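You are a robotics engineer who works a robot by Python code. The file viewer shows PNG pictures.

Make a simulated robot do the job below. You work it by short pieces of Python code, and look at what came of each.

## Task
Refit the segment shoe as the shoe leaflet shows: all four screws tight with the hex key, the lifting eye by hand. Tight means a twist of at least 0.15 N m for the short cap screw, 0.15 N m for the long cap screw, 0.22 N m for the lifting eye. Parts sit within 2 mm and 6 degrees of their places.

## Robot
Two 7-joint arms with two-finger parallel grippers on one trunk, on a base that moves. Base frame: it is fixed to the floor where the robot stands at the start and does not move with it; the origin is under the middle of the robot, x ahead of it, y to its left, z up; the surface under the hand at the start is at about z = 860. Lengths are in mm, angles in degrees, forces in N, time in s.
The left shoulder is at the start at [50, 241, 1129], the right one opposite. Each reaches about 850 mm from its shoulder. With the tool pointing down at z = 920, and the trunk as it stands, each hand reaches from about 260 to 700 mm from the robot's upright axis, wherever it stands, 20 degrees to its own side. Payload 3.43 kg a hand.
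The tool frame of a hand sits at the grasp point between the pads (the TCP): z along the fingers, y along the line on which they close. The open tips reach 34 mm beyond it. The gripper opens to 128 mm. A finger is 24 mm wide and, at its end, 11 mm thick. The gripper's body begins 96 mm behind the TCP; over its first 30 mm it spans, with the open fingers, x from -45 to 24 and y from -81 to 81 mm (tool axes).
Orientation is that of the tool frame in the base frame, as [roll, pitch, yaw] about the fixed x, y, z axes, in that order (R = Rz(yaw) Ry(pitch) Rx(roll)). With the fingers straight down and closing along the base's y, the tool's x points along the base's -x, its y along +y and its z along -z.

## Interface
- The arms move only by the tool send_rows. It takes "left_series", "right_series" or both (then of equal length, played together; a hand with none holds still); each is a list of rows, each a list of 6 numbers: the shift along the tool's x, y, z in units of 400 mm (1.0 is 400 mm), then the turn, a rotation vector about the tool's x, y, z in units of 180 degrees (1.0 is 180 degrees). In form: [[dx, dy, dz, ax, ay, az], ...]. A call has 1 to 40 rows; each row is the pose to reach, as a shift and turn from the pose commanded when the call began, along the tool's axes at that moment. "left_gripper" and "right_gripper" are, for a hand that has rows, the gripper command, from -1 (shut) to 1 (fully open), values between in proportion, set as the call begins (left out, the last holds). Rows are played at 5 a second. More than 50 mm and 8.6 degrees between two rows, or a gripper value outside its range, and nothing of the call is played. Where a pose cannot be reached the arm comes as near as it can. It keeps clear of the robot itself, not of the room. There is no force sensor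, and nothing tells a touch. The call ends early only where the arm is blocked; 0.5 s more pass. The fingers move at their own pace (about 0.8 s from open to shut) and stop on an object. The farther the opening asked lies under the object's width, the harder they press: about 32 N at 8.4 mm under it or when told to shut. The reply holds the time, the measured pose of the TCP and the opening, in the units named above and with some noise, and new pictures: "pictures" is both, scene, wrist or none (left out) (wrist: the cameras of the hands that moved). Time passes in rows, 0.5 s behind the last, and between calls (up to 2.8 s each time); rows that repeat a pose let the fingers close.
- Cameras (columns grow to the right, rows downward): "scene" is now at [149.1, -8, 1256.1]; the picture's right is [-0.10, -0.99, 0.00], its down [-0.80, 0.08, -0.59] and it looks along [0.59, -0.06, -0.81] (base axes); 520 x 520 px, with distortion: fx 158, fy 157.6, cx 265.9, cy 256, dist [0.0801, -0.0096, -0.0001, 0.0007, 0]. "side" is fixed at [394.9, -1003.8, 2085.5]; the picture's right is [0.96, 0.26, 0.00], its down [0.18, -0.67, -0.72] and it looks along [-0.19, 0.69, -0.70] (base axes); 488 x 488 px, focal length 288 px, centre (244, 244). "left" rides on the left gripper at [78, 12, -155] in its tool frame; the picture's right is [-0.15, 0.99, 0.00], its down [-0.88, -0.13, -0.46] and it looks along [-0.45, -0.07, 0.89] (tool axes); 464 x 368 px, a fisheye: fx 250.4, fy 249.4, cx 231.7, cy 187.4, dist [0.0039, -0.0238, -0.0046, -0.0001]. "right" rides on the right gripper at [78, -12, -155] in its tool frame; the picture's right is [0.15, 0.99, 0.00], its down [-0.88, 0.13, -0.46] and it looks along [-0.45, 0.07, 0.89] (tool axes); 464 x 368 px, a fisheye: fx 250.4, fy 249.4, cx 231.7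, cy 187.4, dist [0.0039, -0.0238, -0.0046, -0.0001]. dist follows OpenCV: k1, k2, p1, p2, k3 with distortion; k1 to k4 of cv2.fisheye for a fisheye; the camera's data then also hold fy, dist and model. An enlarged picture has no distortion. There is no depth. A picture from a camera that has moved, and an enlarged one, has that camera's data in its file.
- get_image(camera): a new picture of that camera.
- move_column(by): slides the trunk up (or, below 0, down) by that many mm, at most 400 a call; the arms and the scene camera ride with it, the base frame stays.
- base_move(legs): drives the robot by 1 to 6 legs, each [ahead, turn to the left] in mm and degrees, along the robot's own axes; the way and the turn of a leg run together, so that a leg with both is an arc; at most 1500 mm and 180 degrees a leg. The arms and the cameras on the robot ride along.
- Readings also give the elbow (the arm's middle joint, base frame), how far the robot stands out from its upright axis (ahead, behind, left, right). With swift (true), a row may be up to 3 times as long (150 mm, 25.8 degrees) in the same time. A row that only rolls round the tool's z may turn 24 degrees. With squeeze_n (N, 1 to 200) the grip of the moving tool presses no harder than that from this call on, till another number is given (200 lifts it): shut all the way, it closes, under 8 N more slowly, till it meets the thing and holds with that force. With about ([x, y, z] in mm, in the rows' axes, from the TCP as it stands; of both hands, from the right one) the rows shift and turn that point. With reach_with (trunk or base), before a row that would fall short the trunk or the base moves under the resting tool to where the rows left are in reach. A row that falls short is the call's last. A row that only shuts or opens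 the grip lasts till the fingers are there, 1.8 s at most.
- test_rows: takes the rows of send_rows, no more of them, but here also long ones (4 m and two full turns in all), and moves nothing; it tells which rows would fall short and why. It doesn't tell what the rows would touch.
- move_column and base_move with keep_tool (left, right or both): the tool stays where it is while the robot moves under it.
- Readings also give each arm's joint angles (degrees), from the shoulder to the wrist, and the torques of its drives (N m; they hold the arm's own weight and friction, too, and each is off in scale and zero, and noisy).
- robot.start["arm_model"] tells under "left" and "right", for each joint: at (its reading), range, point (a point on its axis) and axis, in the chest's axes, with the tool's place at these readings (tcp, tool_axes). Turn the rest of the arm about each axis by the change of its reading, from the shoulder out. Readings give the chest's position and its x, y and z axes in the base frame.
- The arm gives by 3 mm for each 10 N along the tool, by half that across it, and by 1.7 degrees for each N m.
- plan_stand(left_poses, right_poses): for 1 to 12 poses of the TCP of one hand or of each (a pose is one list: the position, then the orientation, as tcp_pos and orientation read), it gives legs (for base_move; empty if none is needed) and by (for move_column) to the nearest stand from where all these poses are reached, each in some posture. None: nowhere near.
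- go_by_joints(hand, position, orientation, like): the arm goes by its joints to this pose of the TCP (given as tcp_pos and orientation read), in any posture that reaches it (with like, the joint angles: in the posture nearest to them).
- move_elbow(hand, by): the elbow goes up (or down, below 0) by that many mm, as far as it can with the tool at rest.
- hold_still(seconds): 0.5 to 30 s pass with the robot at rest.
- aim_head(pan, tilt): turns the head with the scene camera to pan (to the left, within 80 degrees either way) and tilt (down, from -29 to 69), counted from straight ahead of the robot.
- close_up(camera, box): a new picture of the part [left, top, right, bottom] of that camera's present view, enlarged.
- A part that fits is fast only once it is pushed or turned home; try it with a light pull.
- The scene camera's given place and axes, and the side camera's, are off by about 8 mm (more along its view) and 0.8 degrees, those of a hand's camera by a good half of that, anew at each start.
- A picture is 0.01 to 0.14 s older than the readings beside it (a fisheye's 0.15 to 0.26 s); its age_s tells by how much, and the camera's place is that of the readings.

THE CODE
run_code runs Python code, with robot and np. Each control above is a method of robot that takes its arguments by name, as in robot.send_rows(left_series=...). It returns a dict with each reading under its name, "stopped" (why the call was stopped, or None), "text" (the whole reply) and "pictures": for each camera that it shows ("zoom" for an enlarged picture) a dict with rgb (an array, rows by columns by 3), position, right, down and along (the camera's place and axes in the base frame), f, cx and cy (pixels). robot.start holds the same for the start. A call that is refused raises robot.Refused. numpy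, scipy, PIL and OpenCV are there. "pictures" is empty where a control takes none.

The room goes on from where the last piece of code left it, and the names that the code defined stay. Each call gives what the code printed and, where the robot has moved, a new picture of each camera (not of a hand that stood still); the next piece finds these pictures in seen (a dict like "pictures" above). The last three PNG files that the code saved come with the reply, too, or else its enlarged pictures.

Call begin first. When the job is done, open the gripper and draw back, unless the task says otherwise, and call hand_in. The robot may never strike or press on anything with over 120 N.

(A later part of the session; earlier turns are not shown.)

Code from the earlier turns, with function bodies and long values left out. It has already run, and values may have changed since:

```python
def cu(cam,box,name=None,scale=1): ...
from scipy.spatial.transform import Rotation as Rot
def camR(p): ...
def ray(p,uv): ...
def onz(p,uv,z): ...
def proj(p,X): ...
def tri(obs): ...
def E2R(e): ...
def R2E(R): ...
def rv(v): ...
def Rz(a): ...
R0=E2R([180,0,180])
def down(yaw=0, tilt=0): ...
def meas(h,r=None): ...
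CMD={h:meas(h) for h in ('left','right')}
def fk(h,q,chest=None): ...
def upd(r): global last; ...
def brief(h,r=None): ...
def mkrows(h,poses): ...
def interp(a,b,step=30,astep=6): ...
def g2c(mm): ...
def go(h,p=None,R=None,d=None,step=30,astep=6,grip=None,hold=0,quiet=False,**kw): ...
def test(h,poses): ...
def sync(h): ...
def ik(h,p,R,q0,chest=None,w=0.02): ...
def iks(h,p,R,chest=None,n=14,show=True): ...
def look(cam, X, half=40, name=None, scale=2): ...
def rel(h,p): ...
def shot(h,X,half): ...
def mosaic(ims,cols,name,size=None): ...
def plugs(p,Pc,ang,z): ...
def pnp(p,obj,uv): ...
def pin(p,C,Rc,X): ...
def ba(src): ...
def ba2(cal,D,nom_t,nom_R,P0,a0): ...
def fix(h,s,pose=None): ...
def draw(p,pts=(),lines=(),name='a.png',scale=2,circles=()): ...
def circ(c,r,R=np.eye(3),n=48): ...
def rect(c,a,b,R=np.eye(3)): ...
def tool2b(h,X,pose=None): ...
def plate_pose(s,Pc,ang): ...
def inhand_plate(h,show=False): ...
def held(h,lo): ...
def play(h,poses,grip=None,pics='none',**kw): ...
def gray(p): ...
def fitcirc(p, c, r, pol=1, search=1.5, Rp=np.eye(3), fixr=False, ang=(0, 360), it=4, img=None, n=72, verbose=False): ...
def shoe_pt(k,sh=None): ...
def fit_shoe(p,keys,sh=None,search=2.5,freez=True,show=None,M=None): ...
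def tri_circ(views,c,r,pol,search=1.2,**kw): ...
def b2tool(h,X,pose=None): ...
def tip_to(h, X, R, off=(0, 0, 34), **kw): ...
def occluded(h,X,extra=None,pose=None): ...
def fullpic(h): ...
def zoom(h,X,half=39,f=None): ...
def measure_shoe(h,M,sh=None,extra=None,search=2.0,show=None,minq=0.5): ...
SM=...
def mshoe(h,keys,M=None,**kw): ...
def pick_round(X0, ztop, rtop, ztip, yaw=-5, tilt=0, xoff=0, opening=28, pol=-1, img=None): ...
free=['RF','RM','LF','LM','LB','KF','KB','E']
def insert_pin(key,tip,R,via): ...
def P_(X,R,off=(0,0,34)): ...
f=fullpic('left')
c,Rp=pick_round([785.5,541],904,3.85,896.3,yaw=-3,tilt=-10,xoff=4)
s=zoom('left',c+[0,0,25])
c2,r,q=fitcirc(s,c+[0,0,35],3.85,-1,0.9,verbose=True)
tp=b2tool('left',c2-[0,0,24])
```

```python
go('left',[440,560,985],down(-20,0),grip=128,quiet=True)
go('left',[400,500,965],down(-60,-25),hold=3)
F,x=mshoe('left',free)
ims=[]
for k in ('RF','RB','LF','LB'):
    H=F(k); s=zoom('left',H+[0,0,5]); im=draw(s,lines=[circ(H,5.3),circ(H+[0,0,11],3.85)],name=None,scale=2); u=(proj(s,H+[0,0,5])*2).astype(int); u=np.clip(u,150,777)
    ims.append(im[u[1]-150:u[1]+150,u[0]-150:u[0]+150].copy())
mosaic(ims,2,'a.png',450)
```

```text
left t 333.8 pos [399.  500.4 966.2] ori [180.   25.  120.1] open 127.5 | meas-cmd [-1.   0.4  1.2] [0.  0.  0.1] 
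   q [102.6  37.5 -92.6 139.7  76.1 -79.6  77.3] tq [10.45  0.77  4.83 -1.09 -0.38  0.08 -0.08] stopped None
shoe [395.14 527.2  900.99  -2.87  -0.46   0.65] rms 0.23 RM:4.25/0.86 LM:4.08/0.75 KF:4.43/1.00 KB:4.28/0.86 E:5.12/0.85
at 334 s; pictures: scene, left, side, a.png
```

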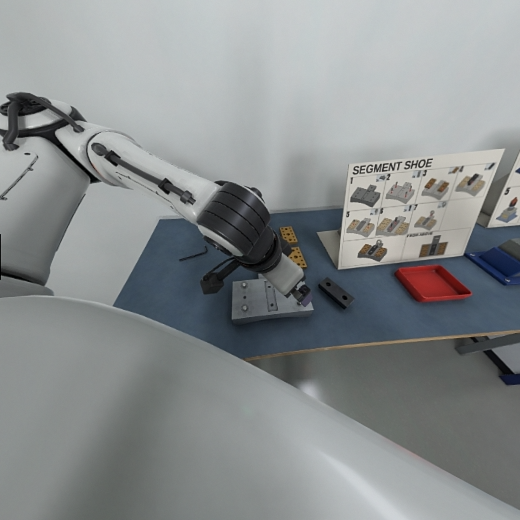

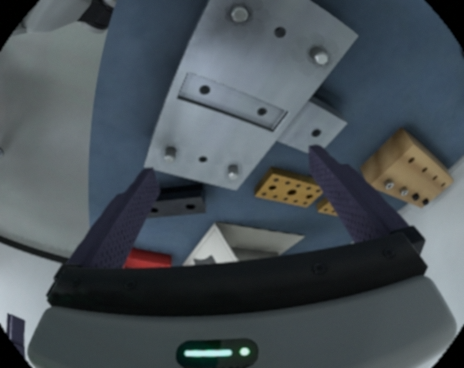

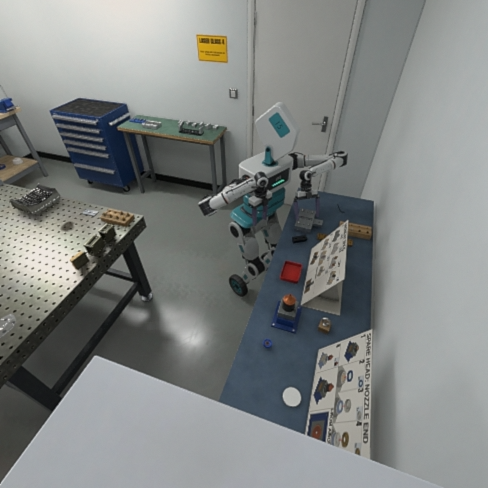

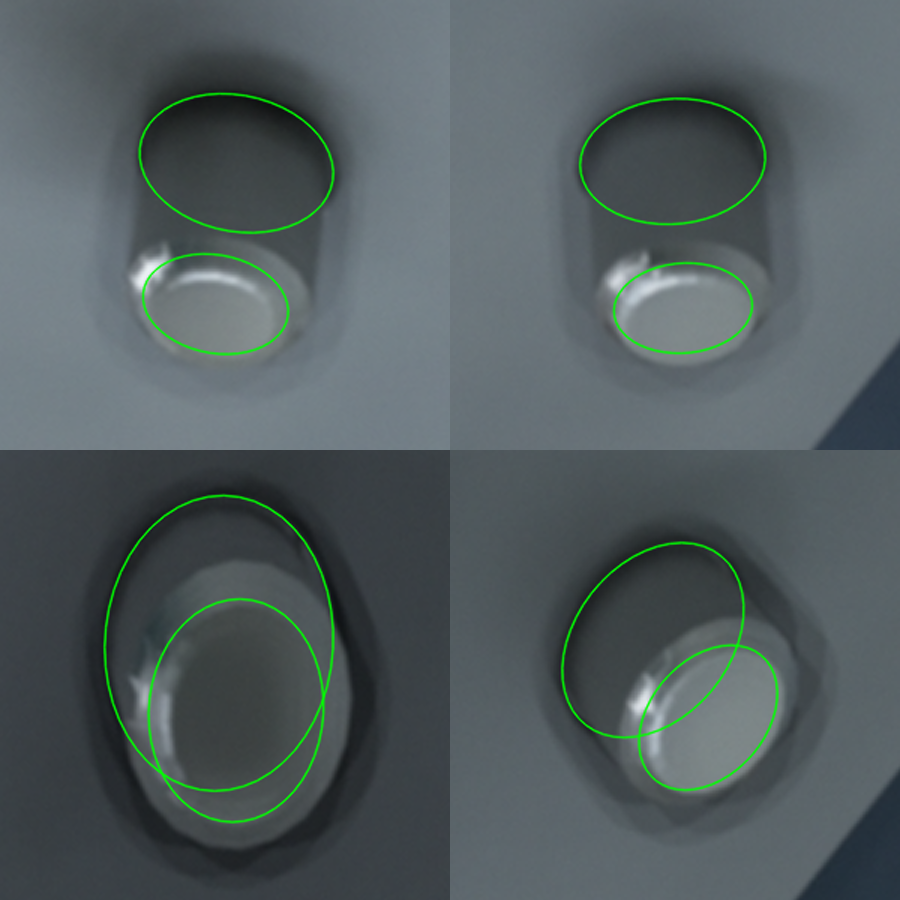

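```python
def pick_plate(P,a):
    go('left',[P[0],P[1],960],down(a),grip=70,hold=2,quiet=True)
    s=zoom('left',[P[0],P[1],872.5],68); x=plate_pose(s,np.array([P[0],P[1],872.5]),a)
    go('left',[x[0],x[1],915],down(x[3]),step=12,hold=3,quiet=True)
    s=zoom('left',x[:3],68); x=plate_pose(s,x[:3],x[3]); draw(s,lines=[rect(x[:3],46,25,Rz(x[3]))],scale=1.5)
    tip_to('left',x[:3],down(x[3]),off=(0,0.3,21.7),step=6,hold=2)
    go('left',grip=0,hold=5);held('left',45)
    go('left',d=[0,0,8],step=4,hold=2)
    l,x=inhand_plate('left'); return l,x
go('left',[470,470,985],down(-20,0),grip=70,quiet=True)
l,x=pick_plate([535,410],0)
tp,tR=CMD['left']; plateR=tR.T@(rv([x[4],x[5],0])@Rz(x[3])); print(np.degrees(Rot.from_matrix(R0@plateR).as_rotvec()))
```

```text
10 plate [534.27 408.59 872.56   0.22  -0.41  -0.35] rms 0.02529376095099517
10 plate [534.5  410.69 871.99   0.04  -0.33  -0.27] rms 0.03016932490707777
left t 340.0 pos [534.3 410.8 894.6] ori [-180.    -0.2 -179.9] open 69.9 | meas-cmd [-0.2   0.41  0.91] [-0.    0.2   0.06] 
   q [ 93.4  18.2 -98.2  79.9  94.7 -83.6  93.6] tq [16.65  1.27  6.09 -0.4   0.1  -0.12 -0.08] stopped None
left t 341.8 pos [534.7 411.2 895.2] ori [-180.    -0.1 -179.9] open 49.7 | meas-cmd [0.2  0.81 1.51] [-0.    0.1   0.06] 
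   q [ 93.4  18.2 -98.1  79.7  94.6 -83.7  93.4] tq [16.34  0.52  5.82 -0.57  0.13 -0.19 -0.14] stopped None
left t 342.8 pos [533.7 411.6 903.4] ori [-180.    -0.1  180. ] open 49.7 | meas-cmd [-0.8   1.21  1.71] [-0.    0.1  -0.04] 
   q [ 94.2  18.5 -97.5  80.1  95.1 -84.6  93.5] tq [18.44  1.09  7.37 -0.81  0.21 -0.14 -0.16] stopped None
10 plate [533.65 410.68 879.02   0.63  -0.35  -0.21] rms 0.13410536706979448
  in tool [ 0.85  0.29 22.66] dyaw 0.5866210049918661 open 49.7
[-0.35 -0.2   0.59]
at 343 s; pictures: scene, left, side, a.png
```

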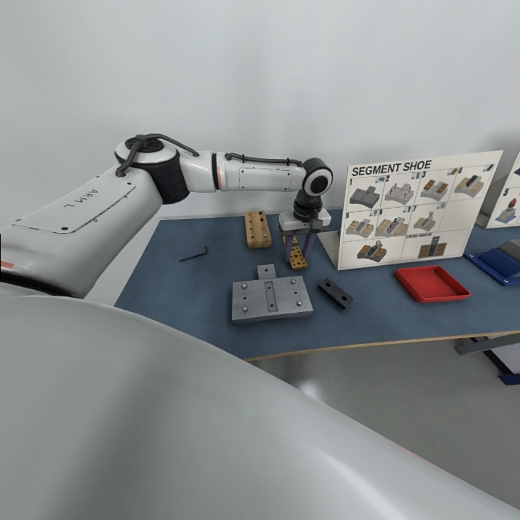

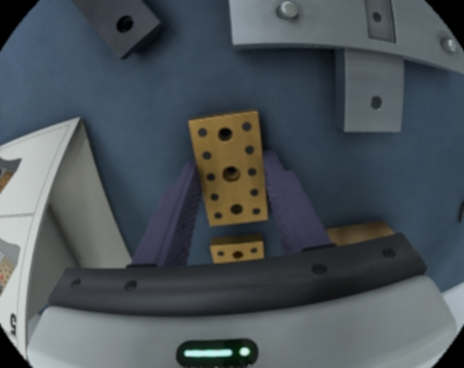

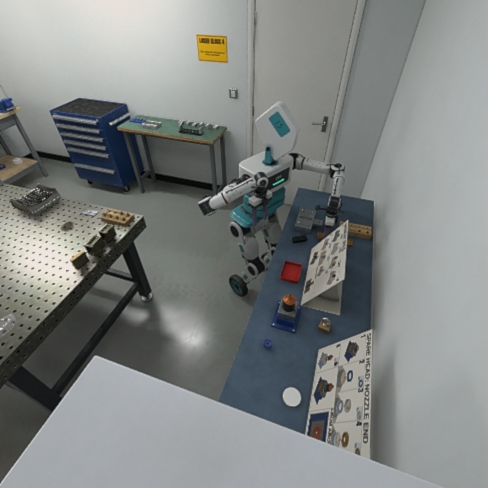

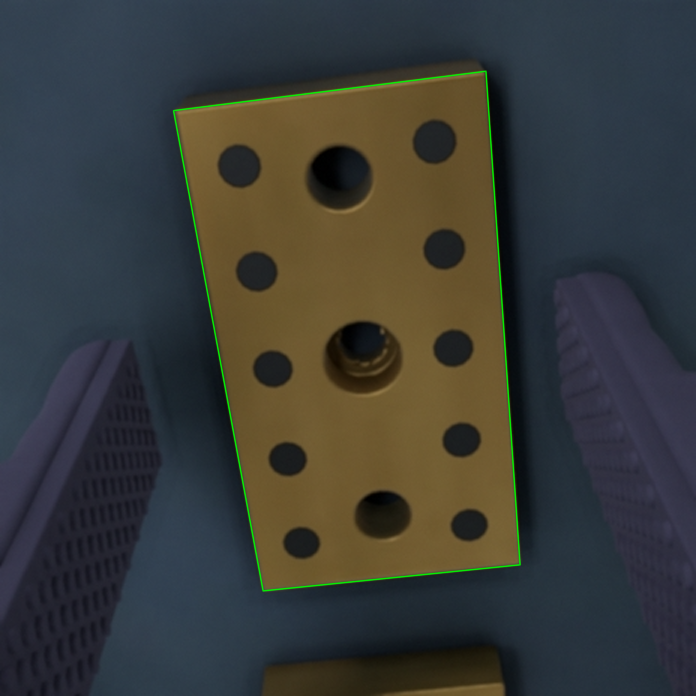

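```python
def plate_occ(l):
    return lambda P:(np.abs(P[...,0]-l[0])<47)&(np.abs(P[...,1])<26)&(P[...,2]>l[2]-1)&(P[...,2]<l[2]+15)
def plate_err(side,keys,l,dyaw):
    F,x=mshoe('left',keys,extra=plate_occ(l))
    tgt=F(np.array([0,68*side,14.])); cur=tool2b('left',l); tR=CMD['left'][1]
    yaw=np.degrees(np.arctan2(-tR[1,0],-tR[0,0]))+dyaw
    print('  target',tgt,'err',tgt-cur,'yaw err %.2f'%(x[3]-yaw)); return tgt,x[3]-dyaw,F
shoe=np.array([395,528.8,901.5,-2.7]); dyaw=0.59
go('left',d=[0,0,65],step=12);held('left',45)
tip_to('left',shoe_pt([0,68,14+32]),down(shoe[3]-dyaw),off=l,step=15,hold=2);held('left',45)
tgt,ya,F=plate_err(1,free,l,dyaw)
tip_to('left',tgt+[0,0,15],down(ya),off=l,step=5,hold=3);held('left',45)
l,_=inhand_plate('left')
tgt,ya,F=plate_err(1,free,l,dyaw)
s=zoom('left',tool2b('left',l),68)
_=draw(s,lines=[circ(F([sx*32,68,12]),3.85) for sx in (1,-1)]+[circ(tool2b('left',l+[sx*32,0,14]),5.5) for sx in (1,-1)])
```

```text
left t 344.5 pos [533.5 409.5 968.1] ori [-180.    -0.1 -179.9] open 49.7 | meas-cmd [-1.   -0.89  1.41] [-0.    0.1   0.06] 
   q [100.8  17.9 -94.9  78.6 100.5 -90.5  92.6] tq [17.78  0.96  7.09 -1.39 -0.03  0.03 -0.17] stopped None
left t 348.2 pos [399.5 596.8 973.4] ori [179.7  -0.2 176.9] open 49.7 | meas-cmd [0.46 0.41 3.24] [0.31 0.18 0.19] 
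   q [106.1  46.2 -91.3 134.6 105.5 -89.7 117.6] tq [11.29 -0.12  5.56 -1.72  0.14 -0.12 -0.16] stopped None
shoe [395.91 528.45 900.36  -2.79   0.06   0.01] rms 0.05 RM:4.22/0.96 KF:4.34/0.88
  target [399.22 596.35 914.43] err [  1.02  -0.38 -33.07] yaw err -0.09
left t 349.7 pos [398.8 597.  952. ] ori [179.8  -0.2 176.9] open 49.7 | meas-cmd [-1.25  0.99 -0.09] [0.21 0.19 0.28] 
   q [103.7  46.2 -93.2 135.4 101.7 -88.1 118. ] tq [12.15  0.01  5.9  -1.12  0.11 -0.05 -0.11] stopped None
10 plate [399.22 596.35 929.41  -2.76  -0.33  -0.18] rms 0.13019530073970983
  in tool [ 0.85  0.29 22.69] dyaw 0.6181761782791955 open 49.7
shoe [396.44 528.79 901.86  -2.78  -0.02  -0.  ] rms 0.01 RM:4.26/0.97 KF:4.36/0.89
  target [399.73 596.72 915.84] err [  0.51   0.37 -13.57] yaw err 0.02
at 350 s; pictures: scene, left, side, a.png
```

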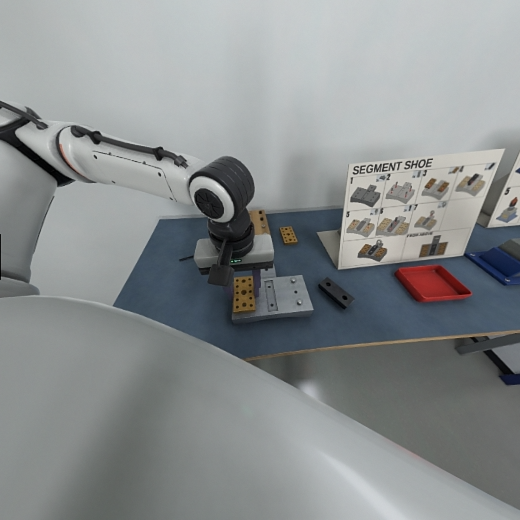

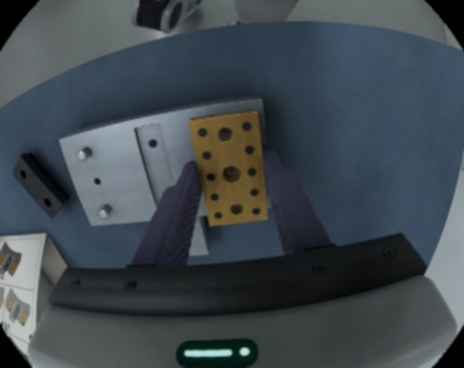

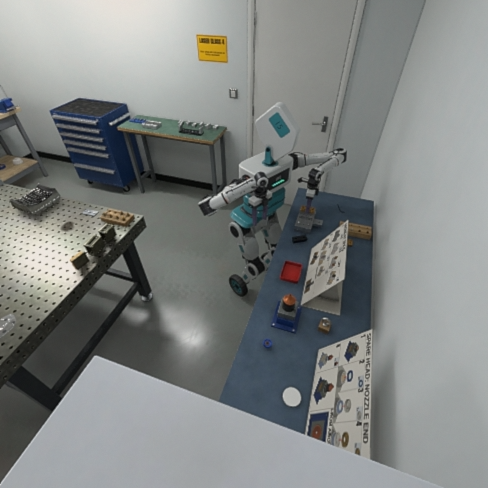

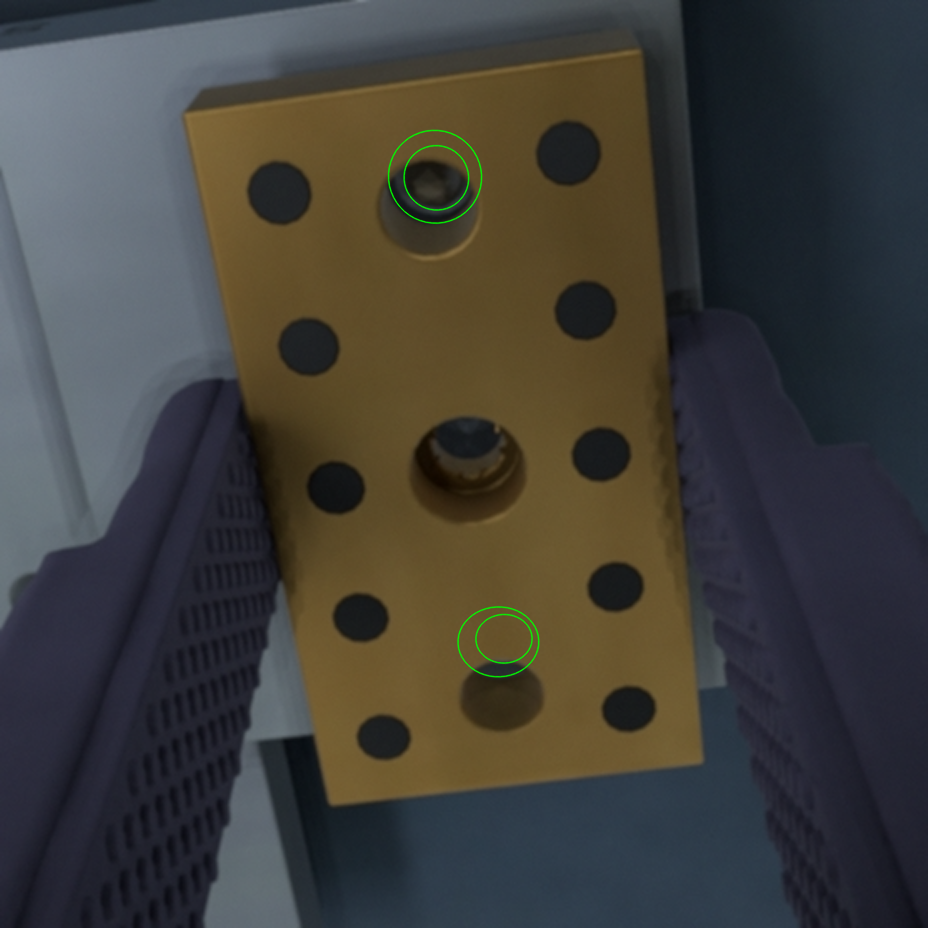

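```python
def lower_plate(side,keys,tgt,ya,l,dyaw):
    T0=tgt.copy()
    for dz in (10,6,2,-2):
        tip_to('left',T0+[0,0,dz],down(ya),off=l,step=1.5,hold=2);held('left',45)
        t2,_,F=plate_err(side,keys,l,dyaw)
        if dz>0 and t2[2]<T0[2]-2.2: raise Exception('blocked')
    return inhand_plate('left',True)
_=lower_plate(1,free,tgt,ya,l,dyaw)
```

```text
left t 350.8 pos [400.7 596.2 950.1] ori [179.8  -0.2 176.9] open 49.7 | meas-cmd [ 0.13 -0.18  1.58] [0.21 0.19 0.27] 
   q [103.2  46.6 -93.6 135.4 100.9 -87.9 117.7] tq [11.69  0.05  5.77 -1.25  0.1  -0.19 -0.08] stopped None
shoe [395.19 528.73 901.65  -2.89  -0.    -0.  ] rms 0.02 RM:4.25/0.93 KF:4.36/0.90
  target [398.61 596.65 915.65] err [ -1.13  -0.07 -10.19] yaw err -0.11
left t 351.9 pos [400.2 596.4 946.8] ori [179.8  -0.2 176.9] open 49.7 | meas-cmd [-0.37  0.02  2.28] [0.21 0.19 0.27] 
   q [102.7  46.5 -94.  135.6 100.2 -87.6 118. ] tq [12.16  0.73  5.89 -1.03  0.12 -0.1  -0.09] stopped None
shoe [396.01 528.55 902.03  -2.76  -0.03  -0.  ] rms 0.02 RM:4.26/0.93 KF:4.36/0.90
  target [399.28 596.48 916.  ] err [-0.45 -0.24 -5.84] yaw err 0.02
left t 353.0 pos [400.2 596.3 941.6] ori [179.8  -0.2 176.9] open 49.7 | meas-cmd [-0.37 -0.08  1.08] [0.21 0.19 0.27] 
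   q [102.1  46.5 -94.4 135.7  99.3 -87.2 118. ] tq [12.    0.69  5.84 -0.96  0.01 -0.15 -0.1 ] stopped None
shoe [395.66 528.63 902.33  -2.73  -0.04  -0.01] rms 0.03 RM:4.26/0.93 KF:4.38/0.93
  target [398.9  596.57 916.28] err [-0.83 -0.15 -1.56] yaw err 0.05
left t 354.1 pos [399.8 595.4 938.9] ori [179.9  -0.1 176.9] open 49.7 | meas-cmd [-0.77 -0.98  2.38] [0.11 0.09 0.27] 
   q [101.7  46.3 -94.7 135.8  98.6 -86.9 118.2] tq [11.19  0.29  5.28 -0.82 -0.08 -0.06  0.03] stopped None
shoe [395.72 529.58 900.95  -2.75   0.03   0.  ] rms 0.02 RM:4.22/0.88 KF:4.34/0.96
  target [398.98 597.49 914.99] err [-0.75  0.78  1.16] yaw err 0.02
10 plate [399.74 596.71 913.82  -2.72  -0.33  -0.17] rms 0.10889574884864706
  in tool [ 0.84  0.28 22.7 ] dyaw 0.6461594935754591 open 49.7
at 354 s; pictures: scene, left, side, a.png
```

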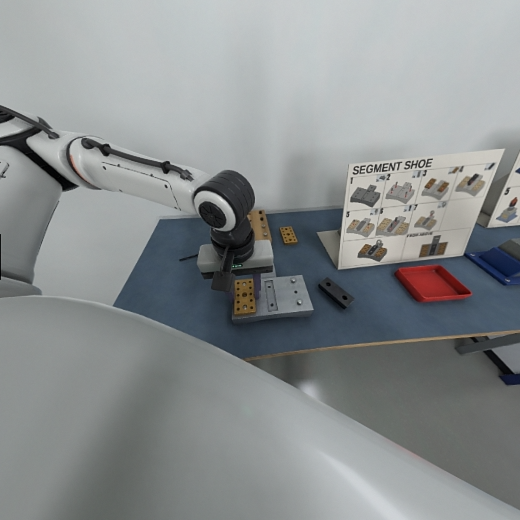

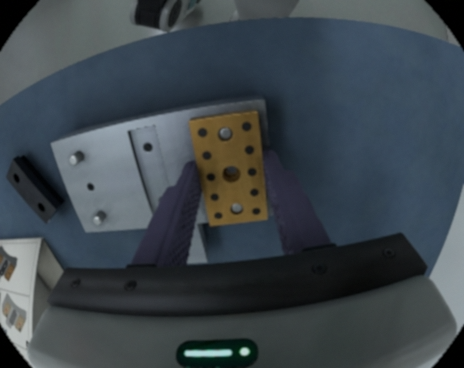

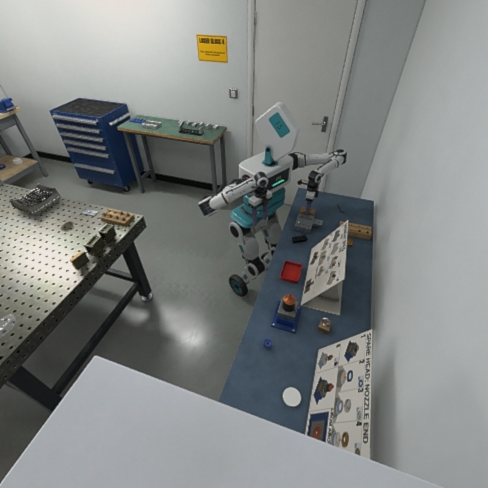

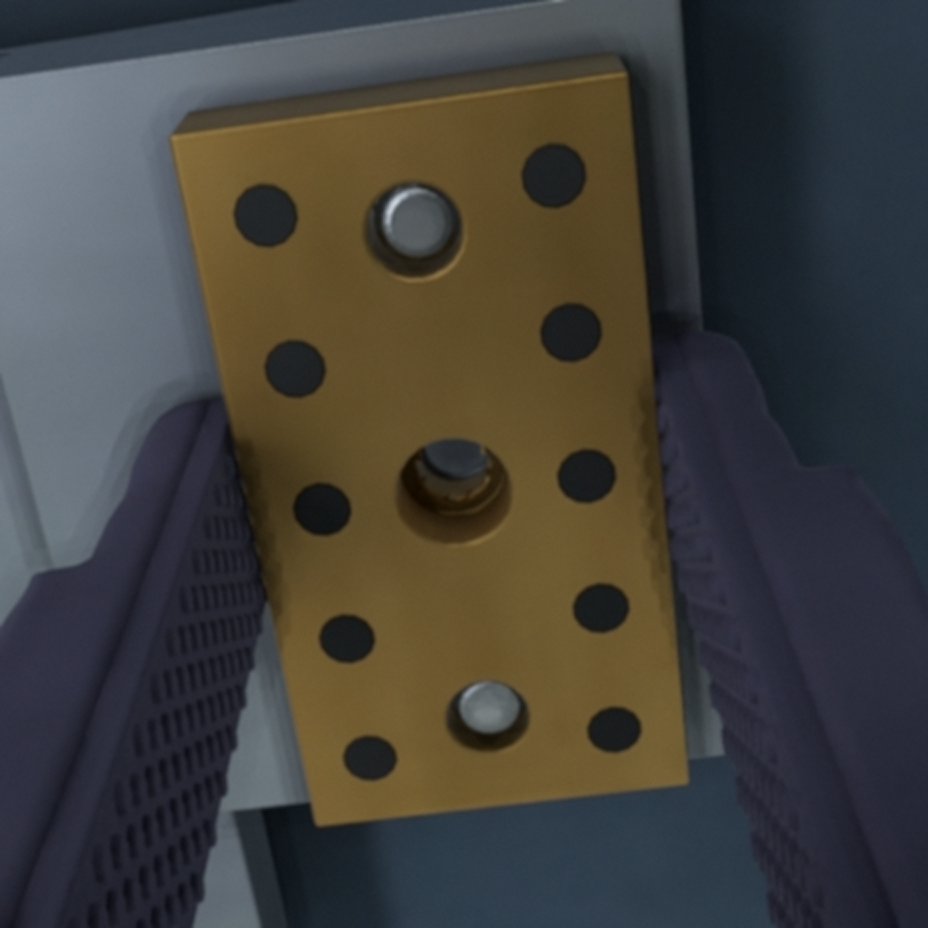

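```python
tip_to('left',tgt+[-0.4,0.2,-5],down(ya),off=l,step=1.5,hold=2)
_=plate_err(1,free,l,dyaw)
tip_to('left',tgt+[-0.4,0.2,-1.5],down(ya),off=l,step=2,hold=1,quiet=True)
go('left',grip=68,hold=4,quiet=True)
go('left',d=[0,0,40],step=10,hold=2,quiet=True)
s=zoom('left',tgt,68); xL=plate_pose(s,tgt,shoe[3]); F,x=mshoe('left',['RM','KF','KB','E']); print('plate minus place',xL[:3]-F([0,68,14]))
go('left',[560,470,975],down(0),quiet=True)
test('left',[(np.array([655,412,960.]),down(0)),(np.array([655,412,893.]),down(0))])
s=zoom('left',[655,412,872.5],60); _=draw(s,scale=1.5,lines=[rect([655,412,872.5],46,25)])
```

```text
left t 355.2 pos [399.8 595.4 938.8] ori [-180.    -0.1  176.9] open 49.7 | meas-cmd [-0.37 -1.18  5.28] [0.01 0.1  0.27] 
   q [101.7  46.4 -94.7 135.8  98.5 -86.9 118.1] tq [ 9.57  0.08  3.74 -0.77 -0.12  0.18 -0.08] stopped None
shoe [395.31 529.9  897.96  -2.7    0.14   0.02] rms 0.09 RM:4.15/0.88 KF:4.26/0.90
  target [398.52 597.79 912.12] err [-0.82  0.87  1.29] yaw err 0.08
10 plate [400.57 597.51 914.07  -2.7   -0.43  -0.22] rms 0.03809425638729362
shoe [396.65 529.21 901.06  -2.71   0.02   0.  ] rms 0.02 RM:4.25/0.93 KF:4.35/0.89
plate minus place [ 0.7   0.38 -1.01]
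every row is in reach
at 361 s; pictures: scene, left, side, a.png
```

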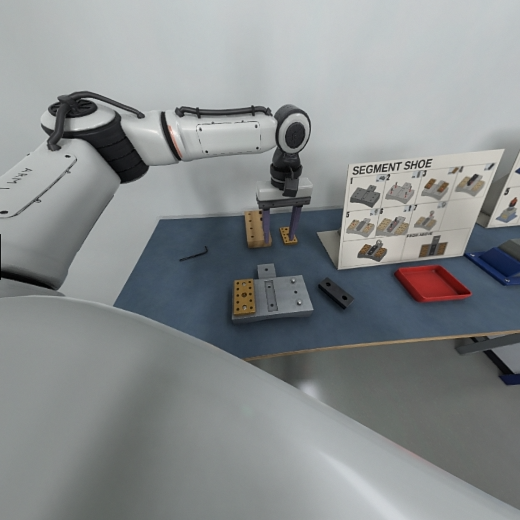

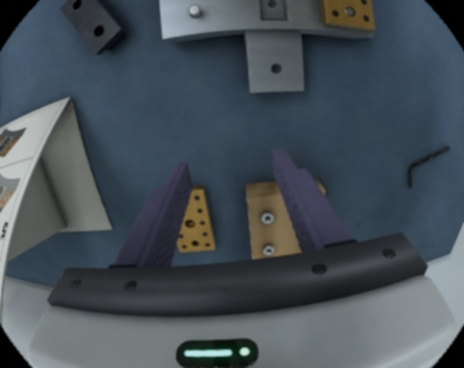

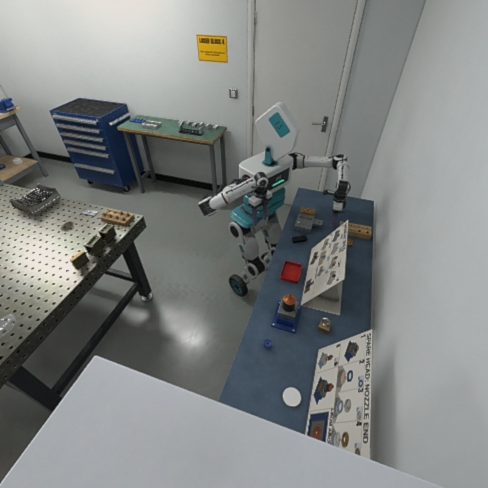

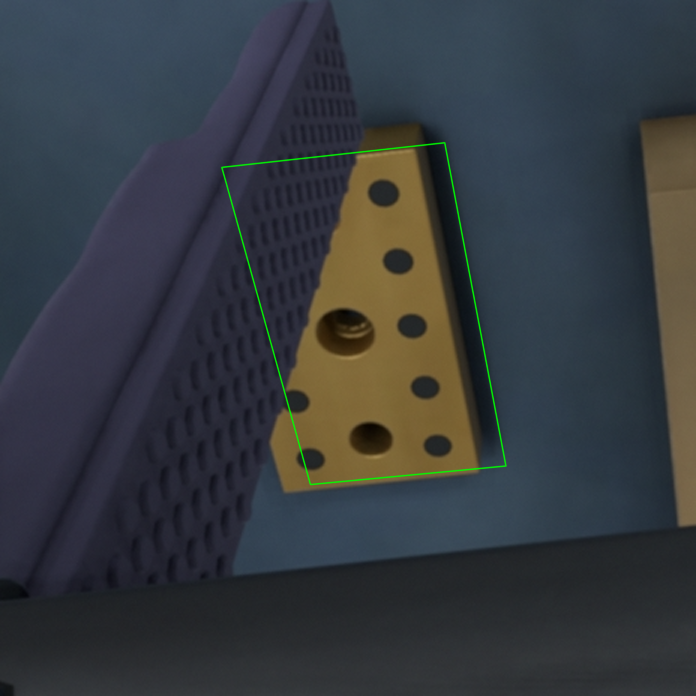

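```python
l,x=pick_plate([656,405],0)
tR=CMD['left'][1]; dyaw=x[3]-np.degrees(np.arctan2(-tR[1,0],-tR[0,0])); print(dyaw)
```

```text
10 plate [653.94 403.34 870.54  -0.17  -0.54  -0.3 ] rms 0.023890880941521773
10 plate [652.84 402.79 872.14  -0.36  -0.47  -0.03] rms 0.0359263523211378
left t 365.1 pos [652.4 402.8 895. ] ori [179.9   0.1 179.9] open 69.8 | meas-cmd [-0.44  0.31  1.16] [ 0.1  -0.1   0.26] 
   q [ 91.3  10.7 -96.6  45.8  95.2 -86.4  67.4] tq [18.07  0.3   4.28 -0.73  0.09 -0.06 -0.14] stopped None
left t 366.9 pos [652.4 402.9 895. ] ori [179.9   0.2 179.7] open 49.7 | meas-cmd [-0.44  0.41  1.16] [ 0.1  -0.2   0.06] 
   q [ 91.2  10.7 -96.5  45.8  95.1 -86.5  67. ] tq [18.29  0.49  4.16 -0.84  0.13 -0.23 -0.12] stopped None
left t 367.9 pos [653.8 401.9 903.2] ori [179.9   0.2 179.7] open 49.7 | meas-cmd [ 0.96 -0.59  1.36] [ 0.1  -0.2   0.06] 
   q [ 91.9  10.4 -96.   45.3  95.2 -87.4  66.7] tq [21.26  0.37  5.37 -0.8   0.17 -0.16 -0.15] stopped None
10 plate [653.46 402.81 879.46   0.23  -0.52   0.02] rms 0.1094984092917939
  in tool [-0.62  0.32 22.39] dyaw 0.5968235817374747 open 49.7
0.5968235817374747
at 368 s; pictures: scene, left, side, a.png
```

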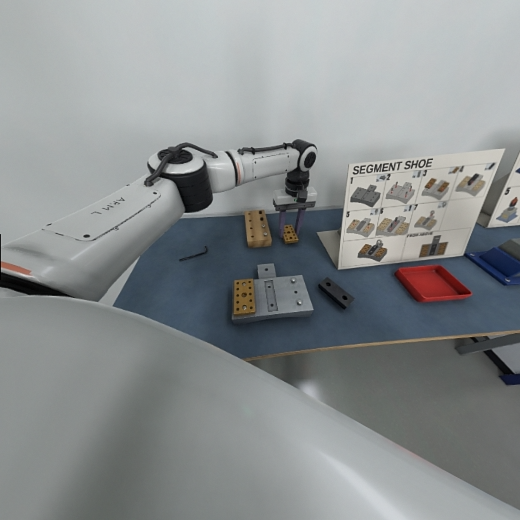

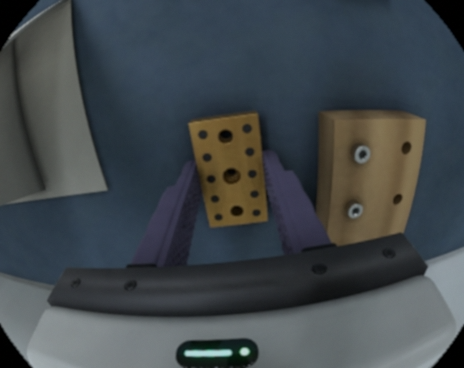

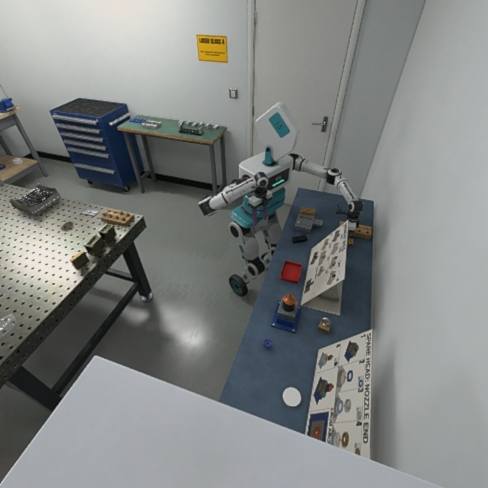

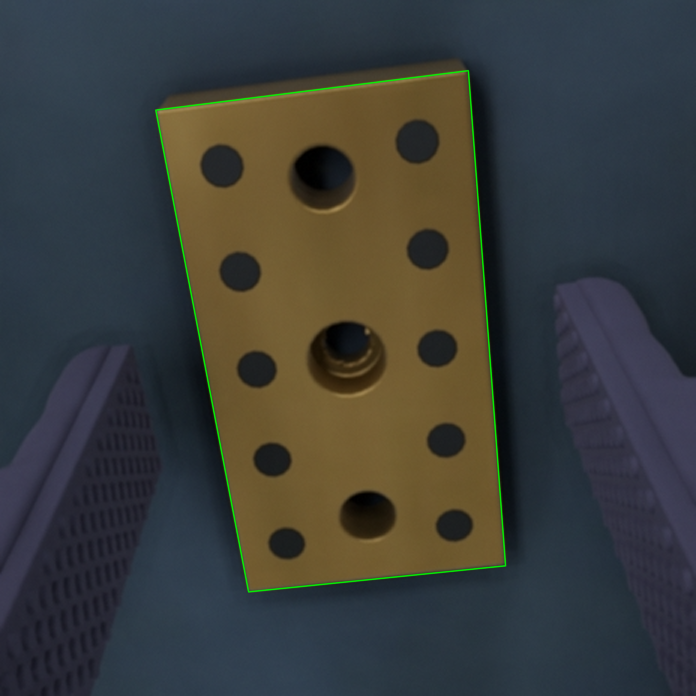

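```python
for i in (-2,0,2):
    for j in (-1,1):
        SM['Lp%d%d'%(i,j)]=(18*i,68+16*j,13.4,3.5); SM['Rp%d%d'%(i,j)]=(18*i,-68+16*j,13.4,3.5)
LP=[k for k in SM if k.startswith('Lp')]; RP=[k for k in SM if k.startswith('Rp')]
go('left',[560,420,925],step=12);held('left',45)
go('left',[520,430,970],step=12);held('left',45)
shoe=np.array([394,529,901,-2.7])
tip_to('left',shoe_pt([0,-68,14+32]),down(shoe[3]-dyaw),off=l,step=15,hold=2);held('left',45)
ks=['KF','KB','E']+LP
tgt,ya,F=plate_err(-1,ks,l,dyaw)
tip_to('left',tgt+[0,0,15],down(ya),off=l,step=5,hold=3);held('left',45)
l,_=inhand_plate('left')
tgt,ya,F=plate_err(-1,ks,l,dyaw)
s=zoom('left',tool2b('left',l),68)
_=draw(s,lines=[circ(F([sx*32,-68,12]),3.85) for sx in (1,-1)]+[circ(tool2b('left',l+[sx*32,0,14]),5.5) for sx in (1,-1)])
```

```text
left t 370.8 pos [561.  419.7 926. ] ori [179.8  -0.3 179.6] open 49.7 | meas-cmd [ 1.  -0.3  1. ] [ 0.2   0.3  -0.04] 
   q [ 95.6  19.9 -95.7  76.6  96.2 -87.8  88.5] tq [19.14  0.83  7.36 -0.88  0.19 -0.16 -0.13] stopped None
left t 372.6 pos [519.1 430.7 970.9] ori [179.8  -0.3 179.6] open 49.7 | meas-cmd [-0.9  0.7  0.9] [ 0.2   0.3  -0.04] 
   q [100.9  21.9 -93.9  86.1 100.4 -91.1  96.2] tq [17.34  1.18  7.49 -1.24  0.15 -0.09 -0.16] stopped None
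left t 374.8 pos [388.5 461.  970.4] ori [179.9  -0.2 176.7] open 49.7 | meas-cmd [-1.66  0.21  1.01] [ 0.11  0.19 -0.  ] 
   q [103.   20.7 -91.6 110.3 102.7 -88.5 118.3] tq [14.37  1.66  7.32 -1.57  0.21 -0.07 -0.18] stopped None
shoe [394.79 529.03 901.39  -2.46  -0.16  -0.09] rms 0.92 KF:4.18/0.83 Lp-2-1:3.49/1.00 Lp-21:3.47/1.00 Lp0-1:3.49/1.00 Lp01:3.47/1.00 Lp2-1:3.49/1.00 Lp21:3.46/1.00
  target [391.85 461.13 915.57] err [  1.06   0.06 -31.43] yaw err 0.24
left t 376.3 pos [391.3 460.7 955. ] ori [179.9  -0.3 177.3] open 49.7 | meas-cmd [ 0.09 -0.14  2.04] [0.11 0.29 0.36] 
   q [101.6  20.9 -93.7 110.8 100.6 -86.5 118.9] tq [14.97  1.55  7.26 -1.11  0.13 -0.08 -0.13] stopped None
10 plate [391.87 461.11 930.46  -2.43  -0.51   0.05] rms 0.11189962351950236
  in tool [-0.64  0.3  22.49] dyaw 0.6237075856004122 open 49.7
shoe [394.39 528.88 901.08  -2.7   -0.13  -0.16] rms 1.01 KF:4.18/0.85 Lp-2-1:3.48/1.00 Lp-21:3.45/1.00 Lp0-1:3.49/1.00 Lp01:3.45/1.00 Lp2-1:3.49/1.00 Lp21:3.45/1.00
  target [391.14 460.99 915.23] err [ -0.72  -0.12 -15.24] yaw err -0.24
at 376 s; pictures: scene, left, side, a.png
```

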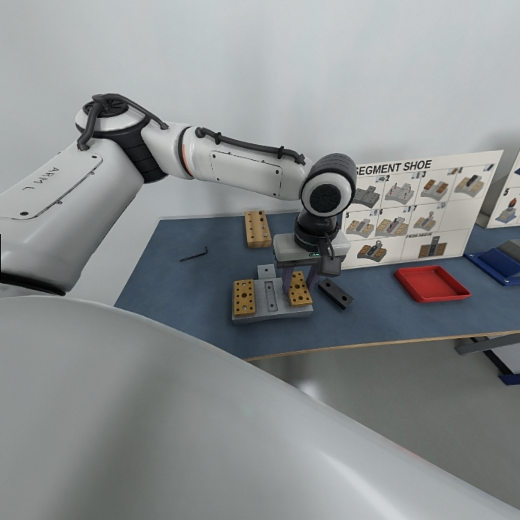

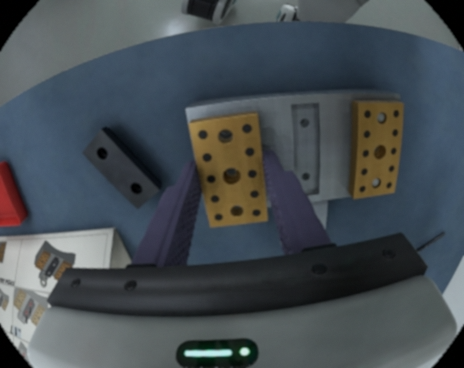

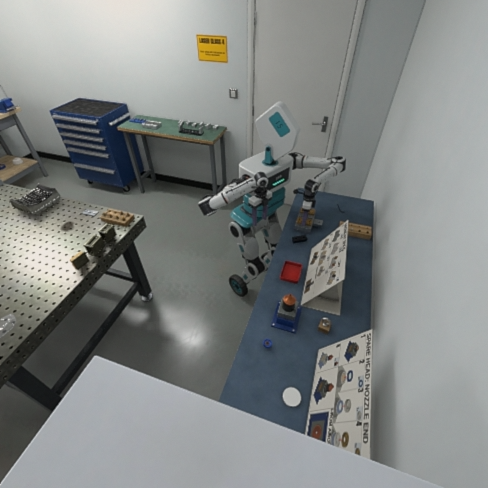

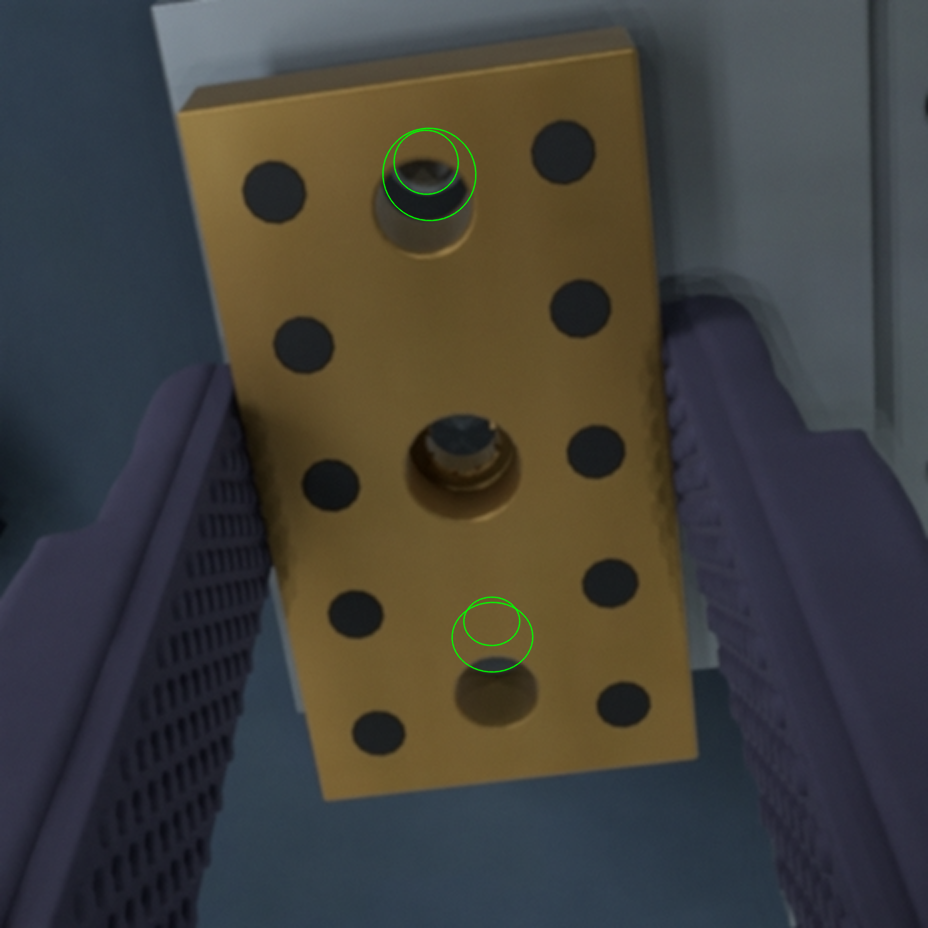

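```python
tip_to('left',tgt+[0,0,14],down(ya),off=l,step=5,hold=2,quiet=True)
t2,ya,F=plate_err(-1,ks,l,dyaw); tgt=t2
_=lower_plate(-1,ks,tgt,ya,l,dyaw)
```

```text
shoe [394.38 528.59 901.6   -2.52  -0.13  -0.19] rms 0.99 KF:4.20/0.89 Lp-2-1:3.49/1.00 Lp-21:3.47/1.00 Lp0-1:3.50/1.00 Lp01:3.46/1.00 Lp2-1:3.50/1.00 Lp21:3.46/1.00
  target [391.34 460.69 915.74] err [  0.2   -0.29 -13.48] yaw err 0.18
left t 378.1 pos [390.2 459.9 950.2] ori [179.8  -0.3 176.6] open 49.7 | meas-cmd [-0.49 -0.52  1.96] [ 0.22  0.29 -0.28] 
   q [101.1  20.7 -94.  110.9 100.  -86.2 118.6] tq [14.7   1.31  7.29 -1.04  0.1  -0.05 -0.11] stopped None
shoe [394.25 529.08 900.83  -2.32  -0.13  -0.19] rms 1.00 KF:4.18/0.88 Lp-2-1:3.48/1.00 Lp-21:3.45/1.00 Lp0-1:3.47/1.00 Lp01:3.45/1.00 Lp2-1:3.48/1.00 Lp21:3.45/1.00
  target [391.45 461.16 914.97] err [  0.11   0.47 -10.78] yaw err 0.20
left t 379.2 pos [390.7 460.  946.9] ori [179.8  -0.3 176.6] open 49.7 | meas-cmd [ 0.01 -0.42  2.66] [ 0.22  0.29 -0.28] 
   q [100.8  20.7 -94.3 111.   99.5 -85.9 118.7] tq [15.03  1.43  7.36 -0.99  0.11 -0.05 -0.11] stopped None
shoe [393.97 529.07 900.37  -2.35  -0.1   -0.22] rms 0.95 KF:4.18/0.86 Lp-2-1:3.47/1.00 Lp-21:3.43/1.00 Lp0-1:3.47/1.00 Lp01:3.44/1.00 Lp2-1:3.47/1.00 Lp21:3.44/1.00
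  target [391.14 461.15 914.49] err [-0.2   0.46 -7.26] yaw err 0.17
left t 380.3 pos [390.  460.3 942.7] ori [179.8  -0.3 176.6] open 49.7 | meas-cmd [-0.69 -0.12  2.46] [ 0.22  0.29 -0.28] 
   q [100.4  20.7 -94.7 111.2  99.  -85.5 118.9] tq [14.88  0.79  7.4  -1.02  0.11 -0.08 -0.13] stopped None
shoe [394.63 528.85 900.67  -2.37  -0.12  -0.23] rms 1.01 KF:4.17/0.83 Lp-2-1:3.47/1.00 Lp-21:3.45/1.00 Lp0-1:3.47/1.00 Lp01:3.46/1.00 Lp2-1:3.48/1.00 Lp21:3.45/1.00
  target [391.76 460.94 914.81] err [ 0.42  0.25 -2.94] yaw err 0.15
left t 381.9 pos [390.1 460.2 939.2] ori [179.8  -0.2 176.7] open 49.7 | meas-cmd [-0.59 -0.22  2.96] [ 0.21  0.19 -0.18] 
   q [100.   20.7 -95.  111.2  98.5 -85.3 118.9] tq [14.33  0.83  6.72 -0.99 -0.22 -0.08 -0.06] stopped None
shoe [393.94 528.91 900.01  -2.34  -0.12  -0.18] rms 0.95 KF:4.16/0.82 Lp-2-1:3.46/1.00 Lp-21:3.42/1.00 Lp0-1:3.46/1.00 Lp01:3.44/1.00 Lp2-1:3.45/1.00 Lp21:3.44/1.00
  target [391.12 461.   914.15] err [-0.22  0.31  0.41] yaw err 0.18
10 plate [391.35 460.71 913.78  -2.46  -0.48   0.01] rms 0.08890558607068498
  in tool [-0.64  0.32 22.46] dyaw 0.6525583424009134 open 49.7
at 382 s; pictures: scene, left, side, a.png
```

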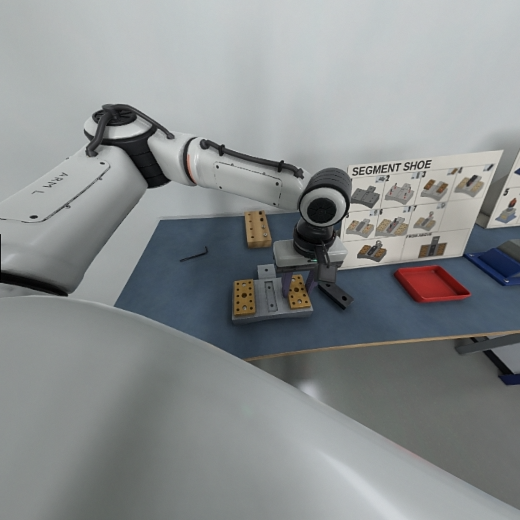

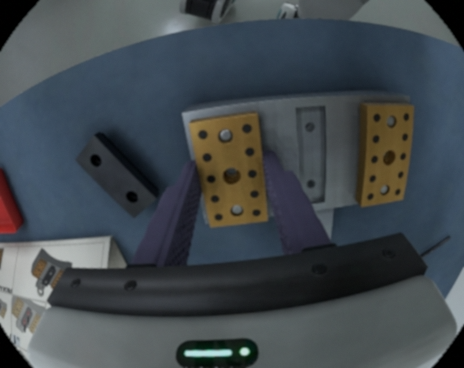

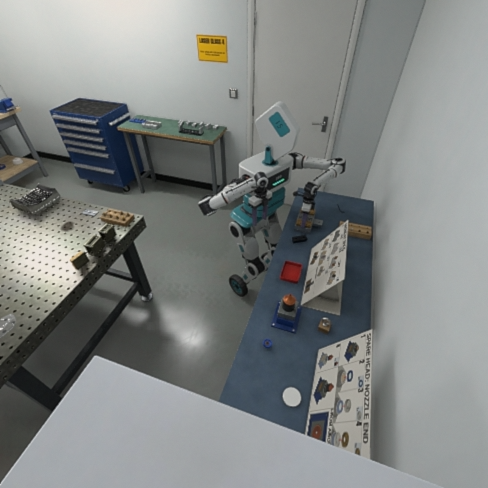

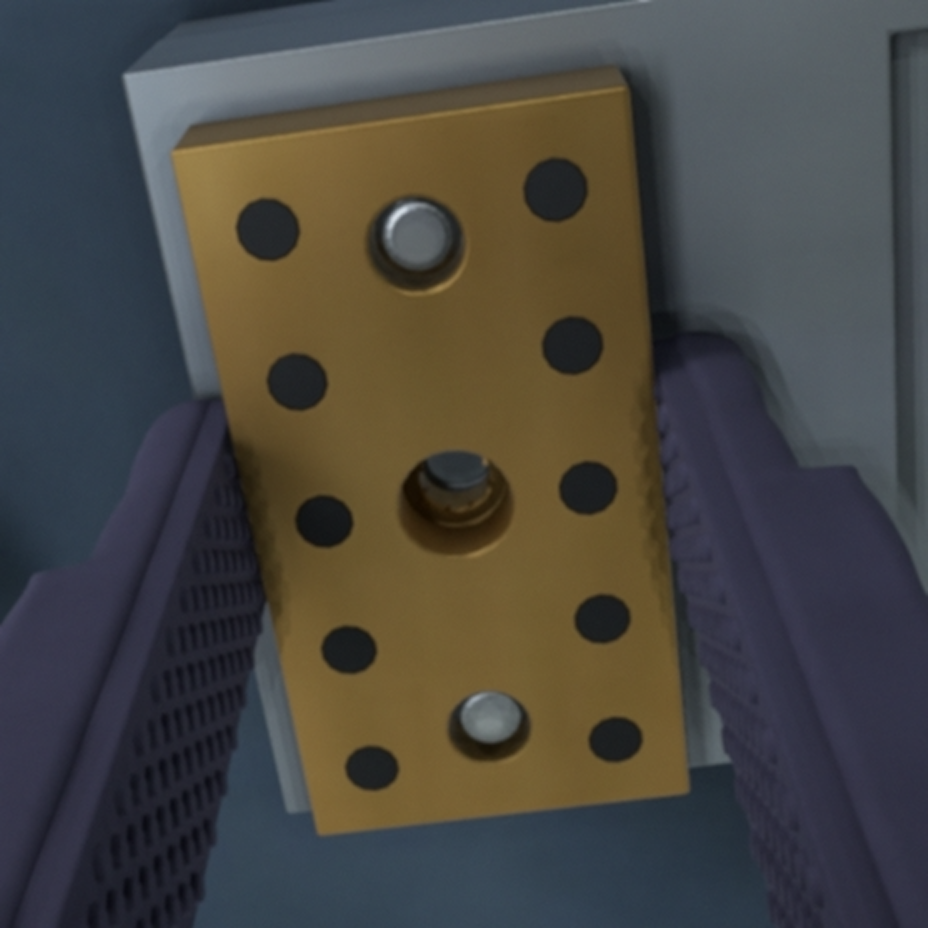

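```python
tip_to('left',tgt+[0,0,-5.5],down(ya),off=l,step=1.5,hold=2)
_=plate_err(-1,ks,l,dyaw)
tip_to('left',tgt+[0,0,-2],down(ya),off=l,step=2,hold=1,quiet=True)
go('left',grip=68,hold=4,quiet=True)
go('left',d=[0,0,40],step=10,hold=1,quiet=True)
f=fullpic('left')
go('left',[385,345,960],down(-10),grip=90,hold=3)
kv=[zoom('left',[385,345,880],70)]
go('left',[385,345,955],down(-80),hold=3)
kv.append(zoom('left',[385,345,880],70))
for s,n in zip(kv,'ab'): 
    s2=dict(s); s2['rgb']=(255*(s['rgb']/255.)**0.55).astype(np.uint8); draw(s2,name=n+'.png')
```

```text
left t 383.0 pos [390.  460.2 938.9] ori [179.9   0.  176.7] open 49.7 | meas-cmd [-0.69 -0.22  6.16] [ 0.1  -0.01 -0.18] 
   q [100.   20.6 -95.  111.2  98.3 -85.4 119. ] tq [12.32  0.84  4.84 -0.9  -0.14  0.15 -0.11] stopped None
shoe [393.39 528.41 897.5   -2.57  -0.17   0.13] rms 0.87 KF:4.10/0.85 Lp-2-1:3.40/1.00 Lp0-1:3.40/1.00 Lp01:3.36/1.00
  target [390.38 460.52 911.71] err [-0.96 -0.17  1.46] yaw err -0.05
left t 388.1 pos [387.1 344.2 961.7] ori [180.    0.  170.2] open 89.7 | meas-cmd [ 2.1 -0.8  1.7] [0.  0.  0.2] 
   q [100.4   0.9 -92.7  82.2 100.8 -88.9 103.5] tq [14.23  1.33  5.81 -0.93  0.15 -0.1  -0.12] stopped None
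left t 391.2 pos [385.5 344.6 956.3] ori [-179.8   -0.1  100.3] open 89.7 | meas-cmd [ 0.5 -0.4  1.3] [0.06 0.21 0.3 ] 
   q [ 97.7   0.9 -90.3  82.   97.9 -90.9  33.8] tq [14.45  1.8   5.9  -0.67  0.04 -0.03 -0.1 ] stopped None
at 391 s; pictures: scene, left, side, a.png, b.png
```

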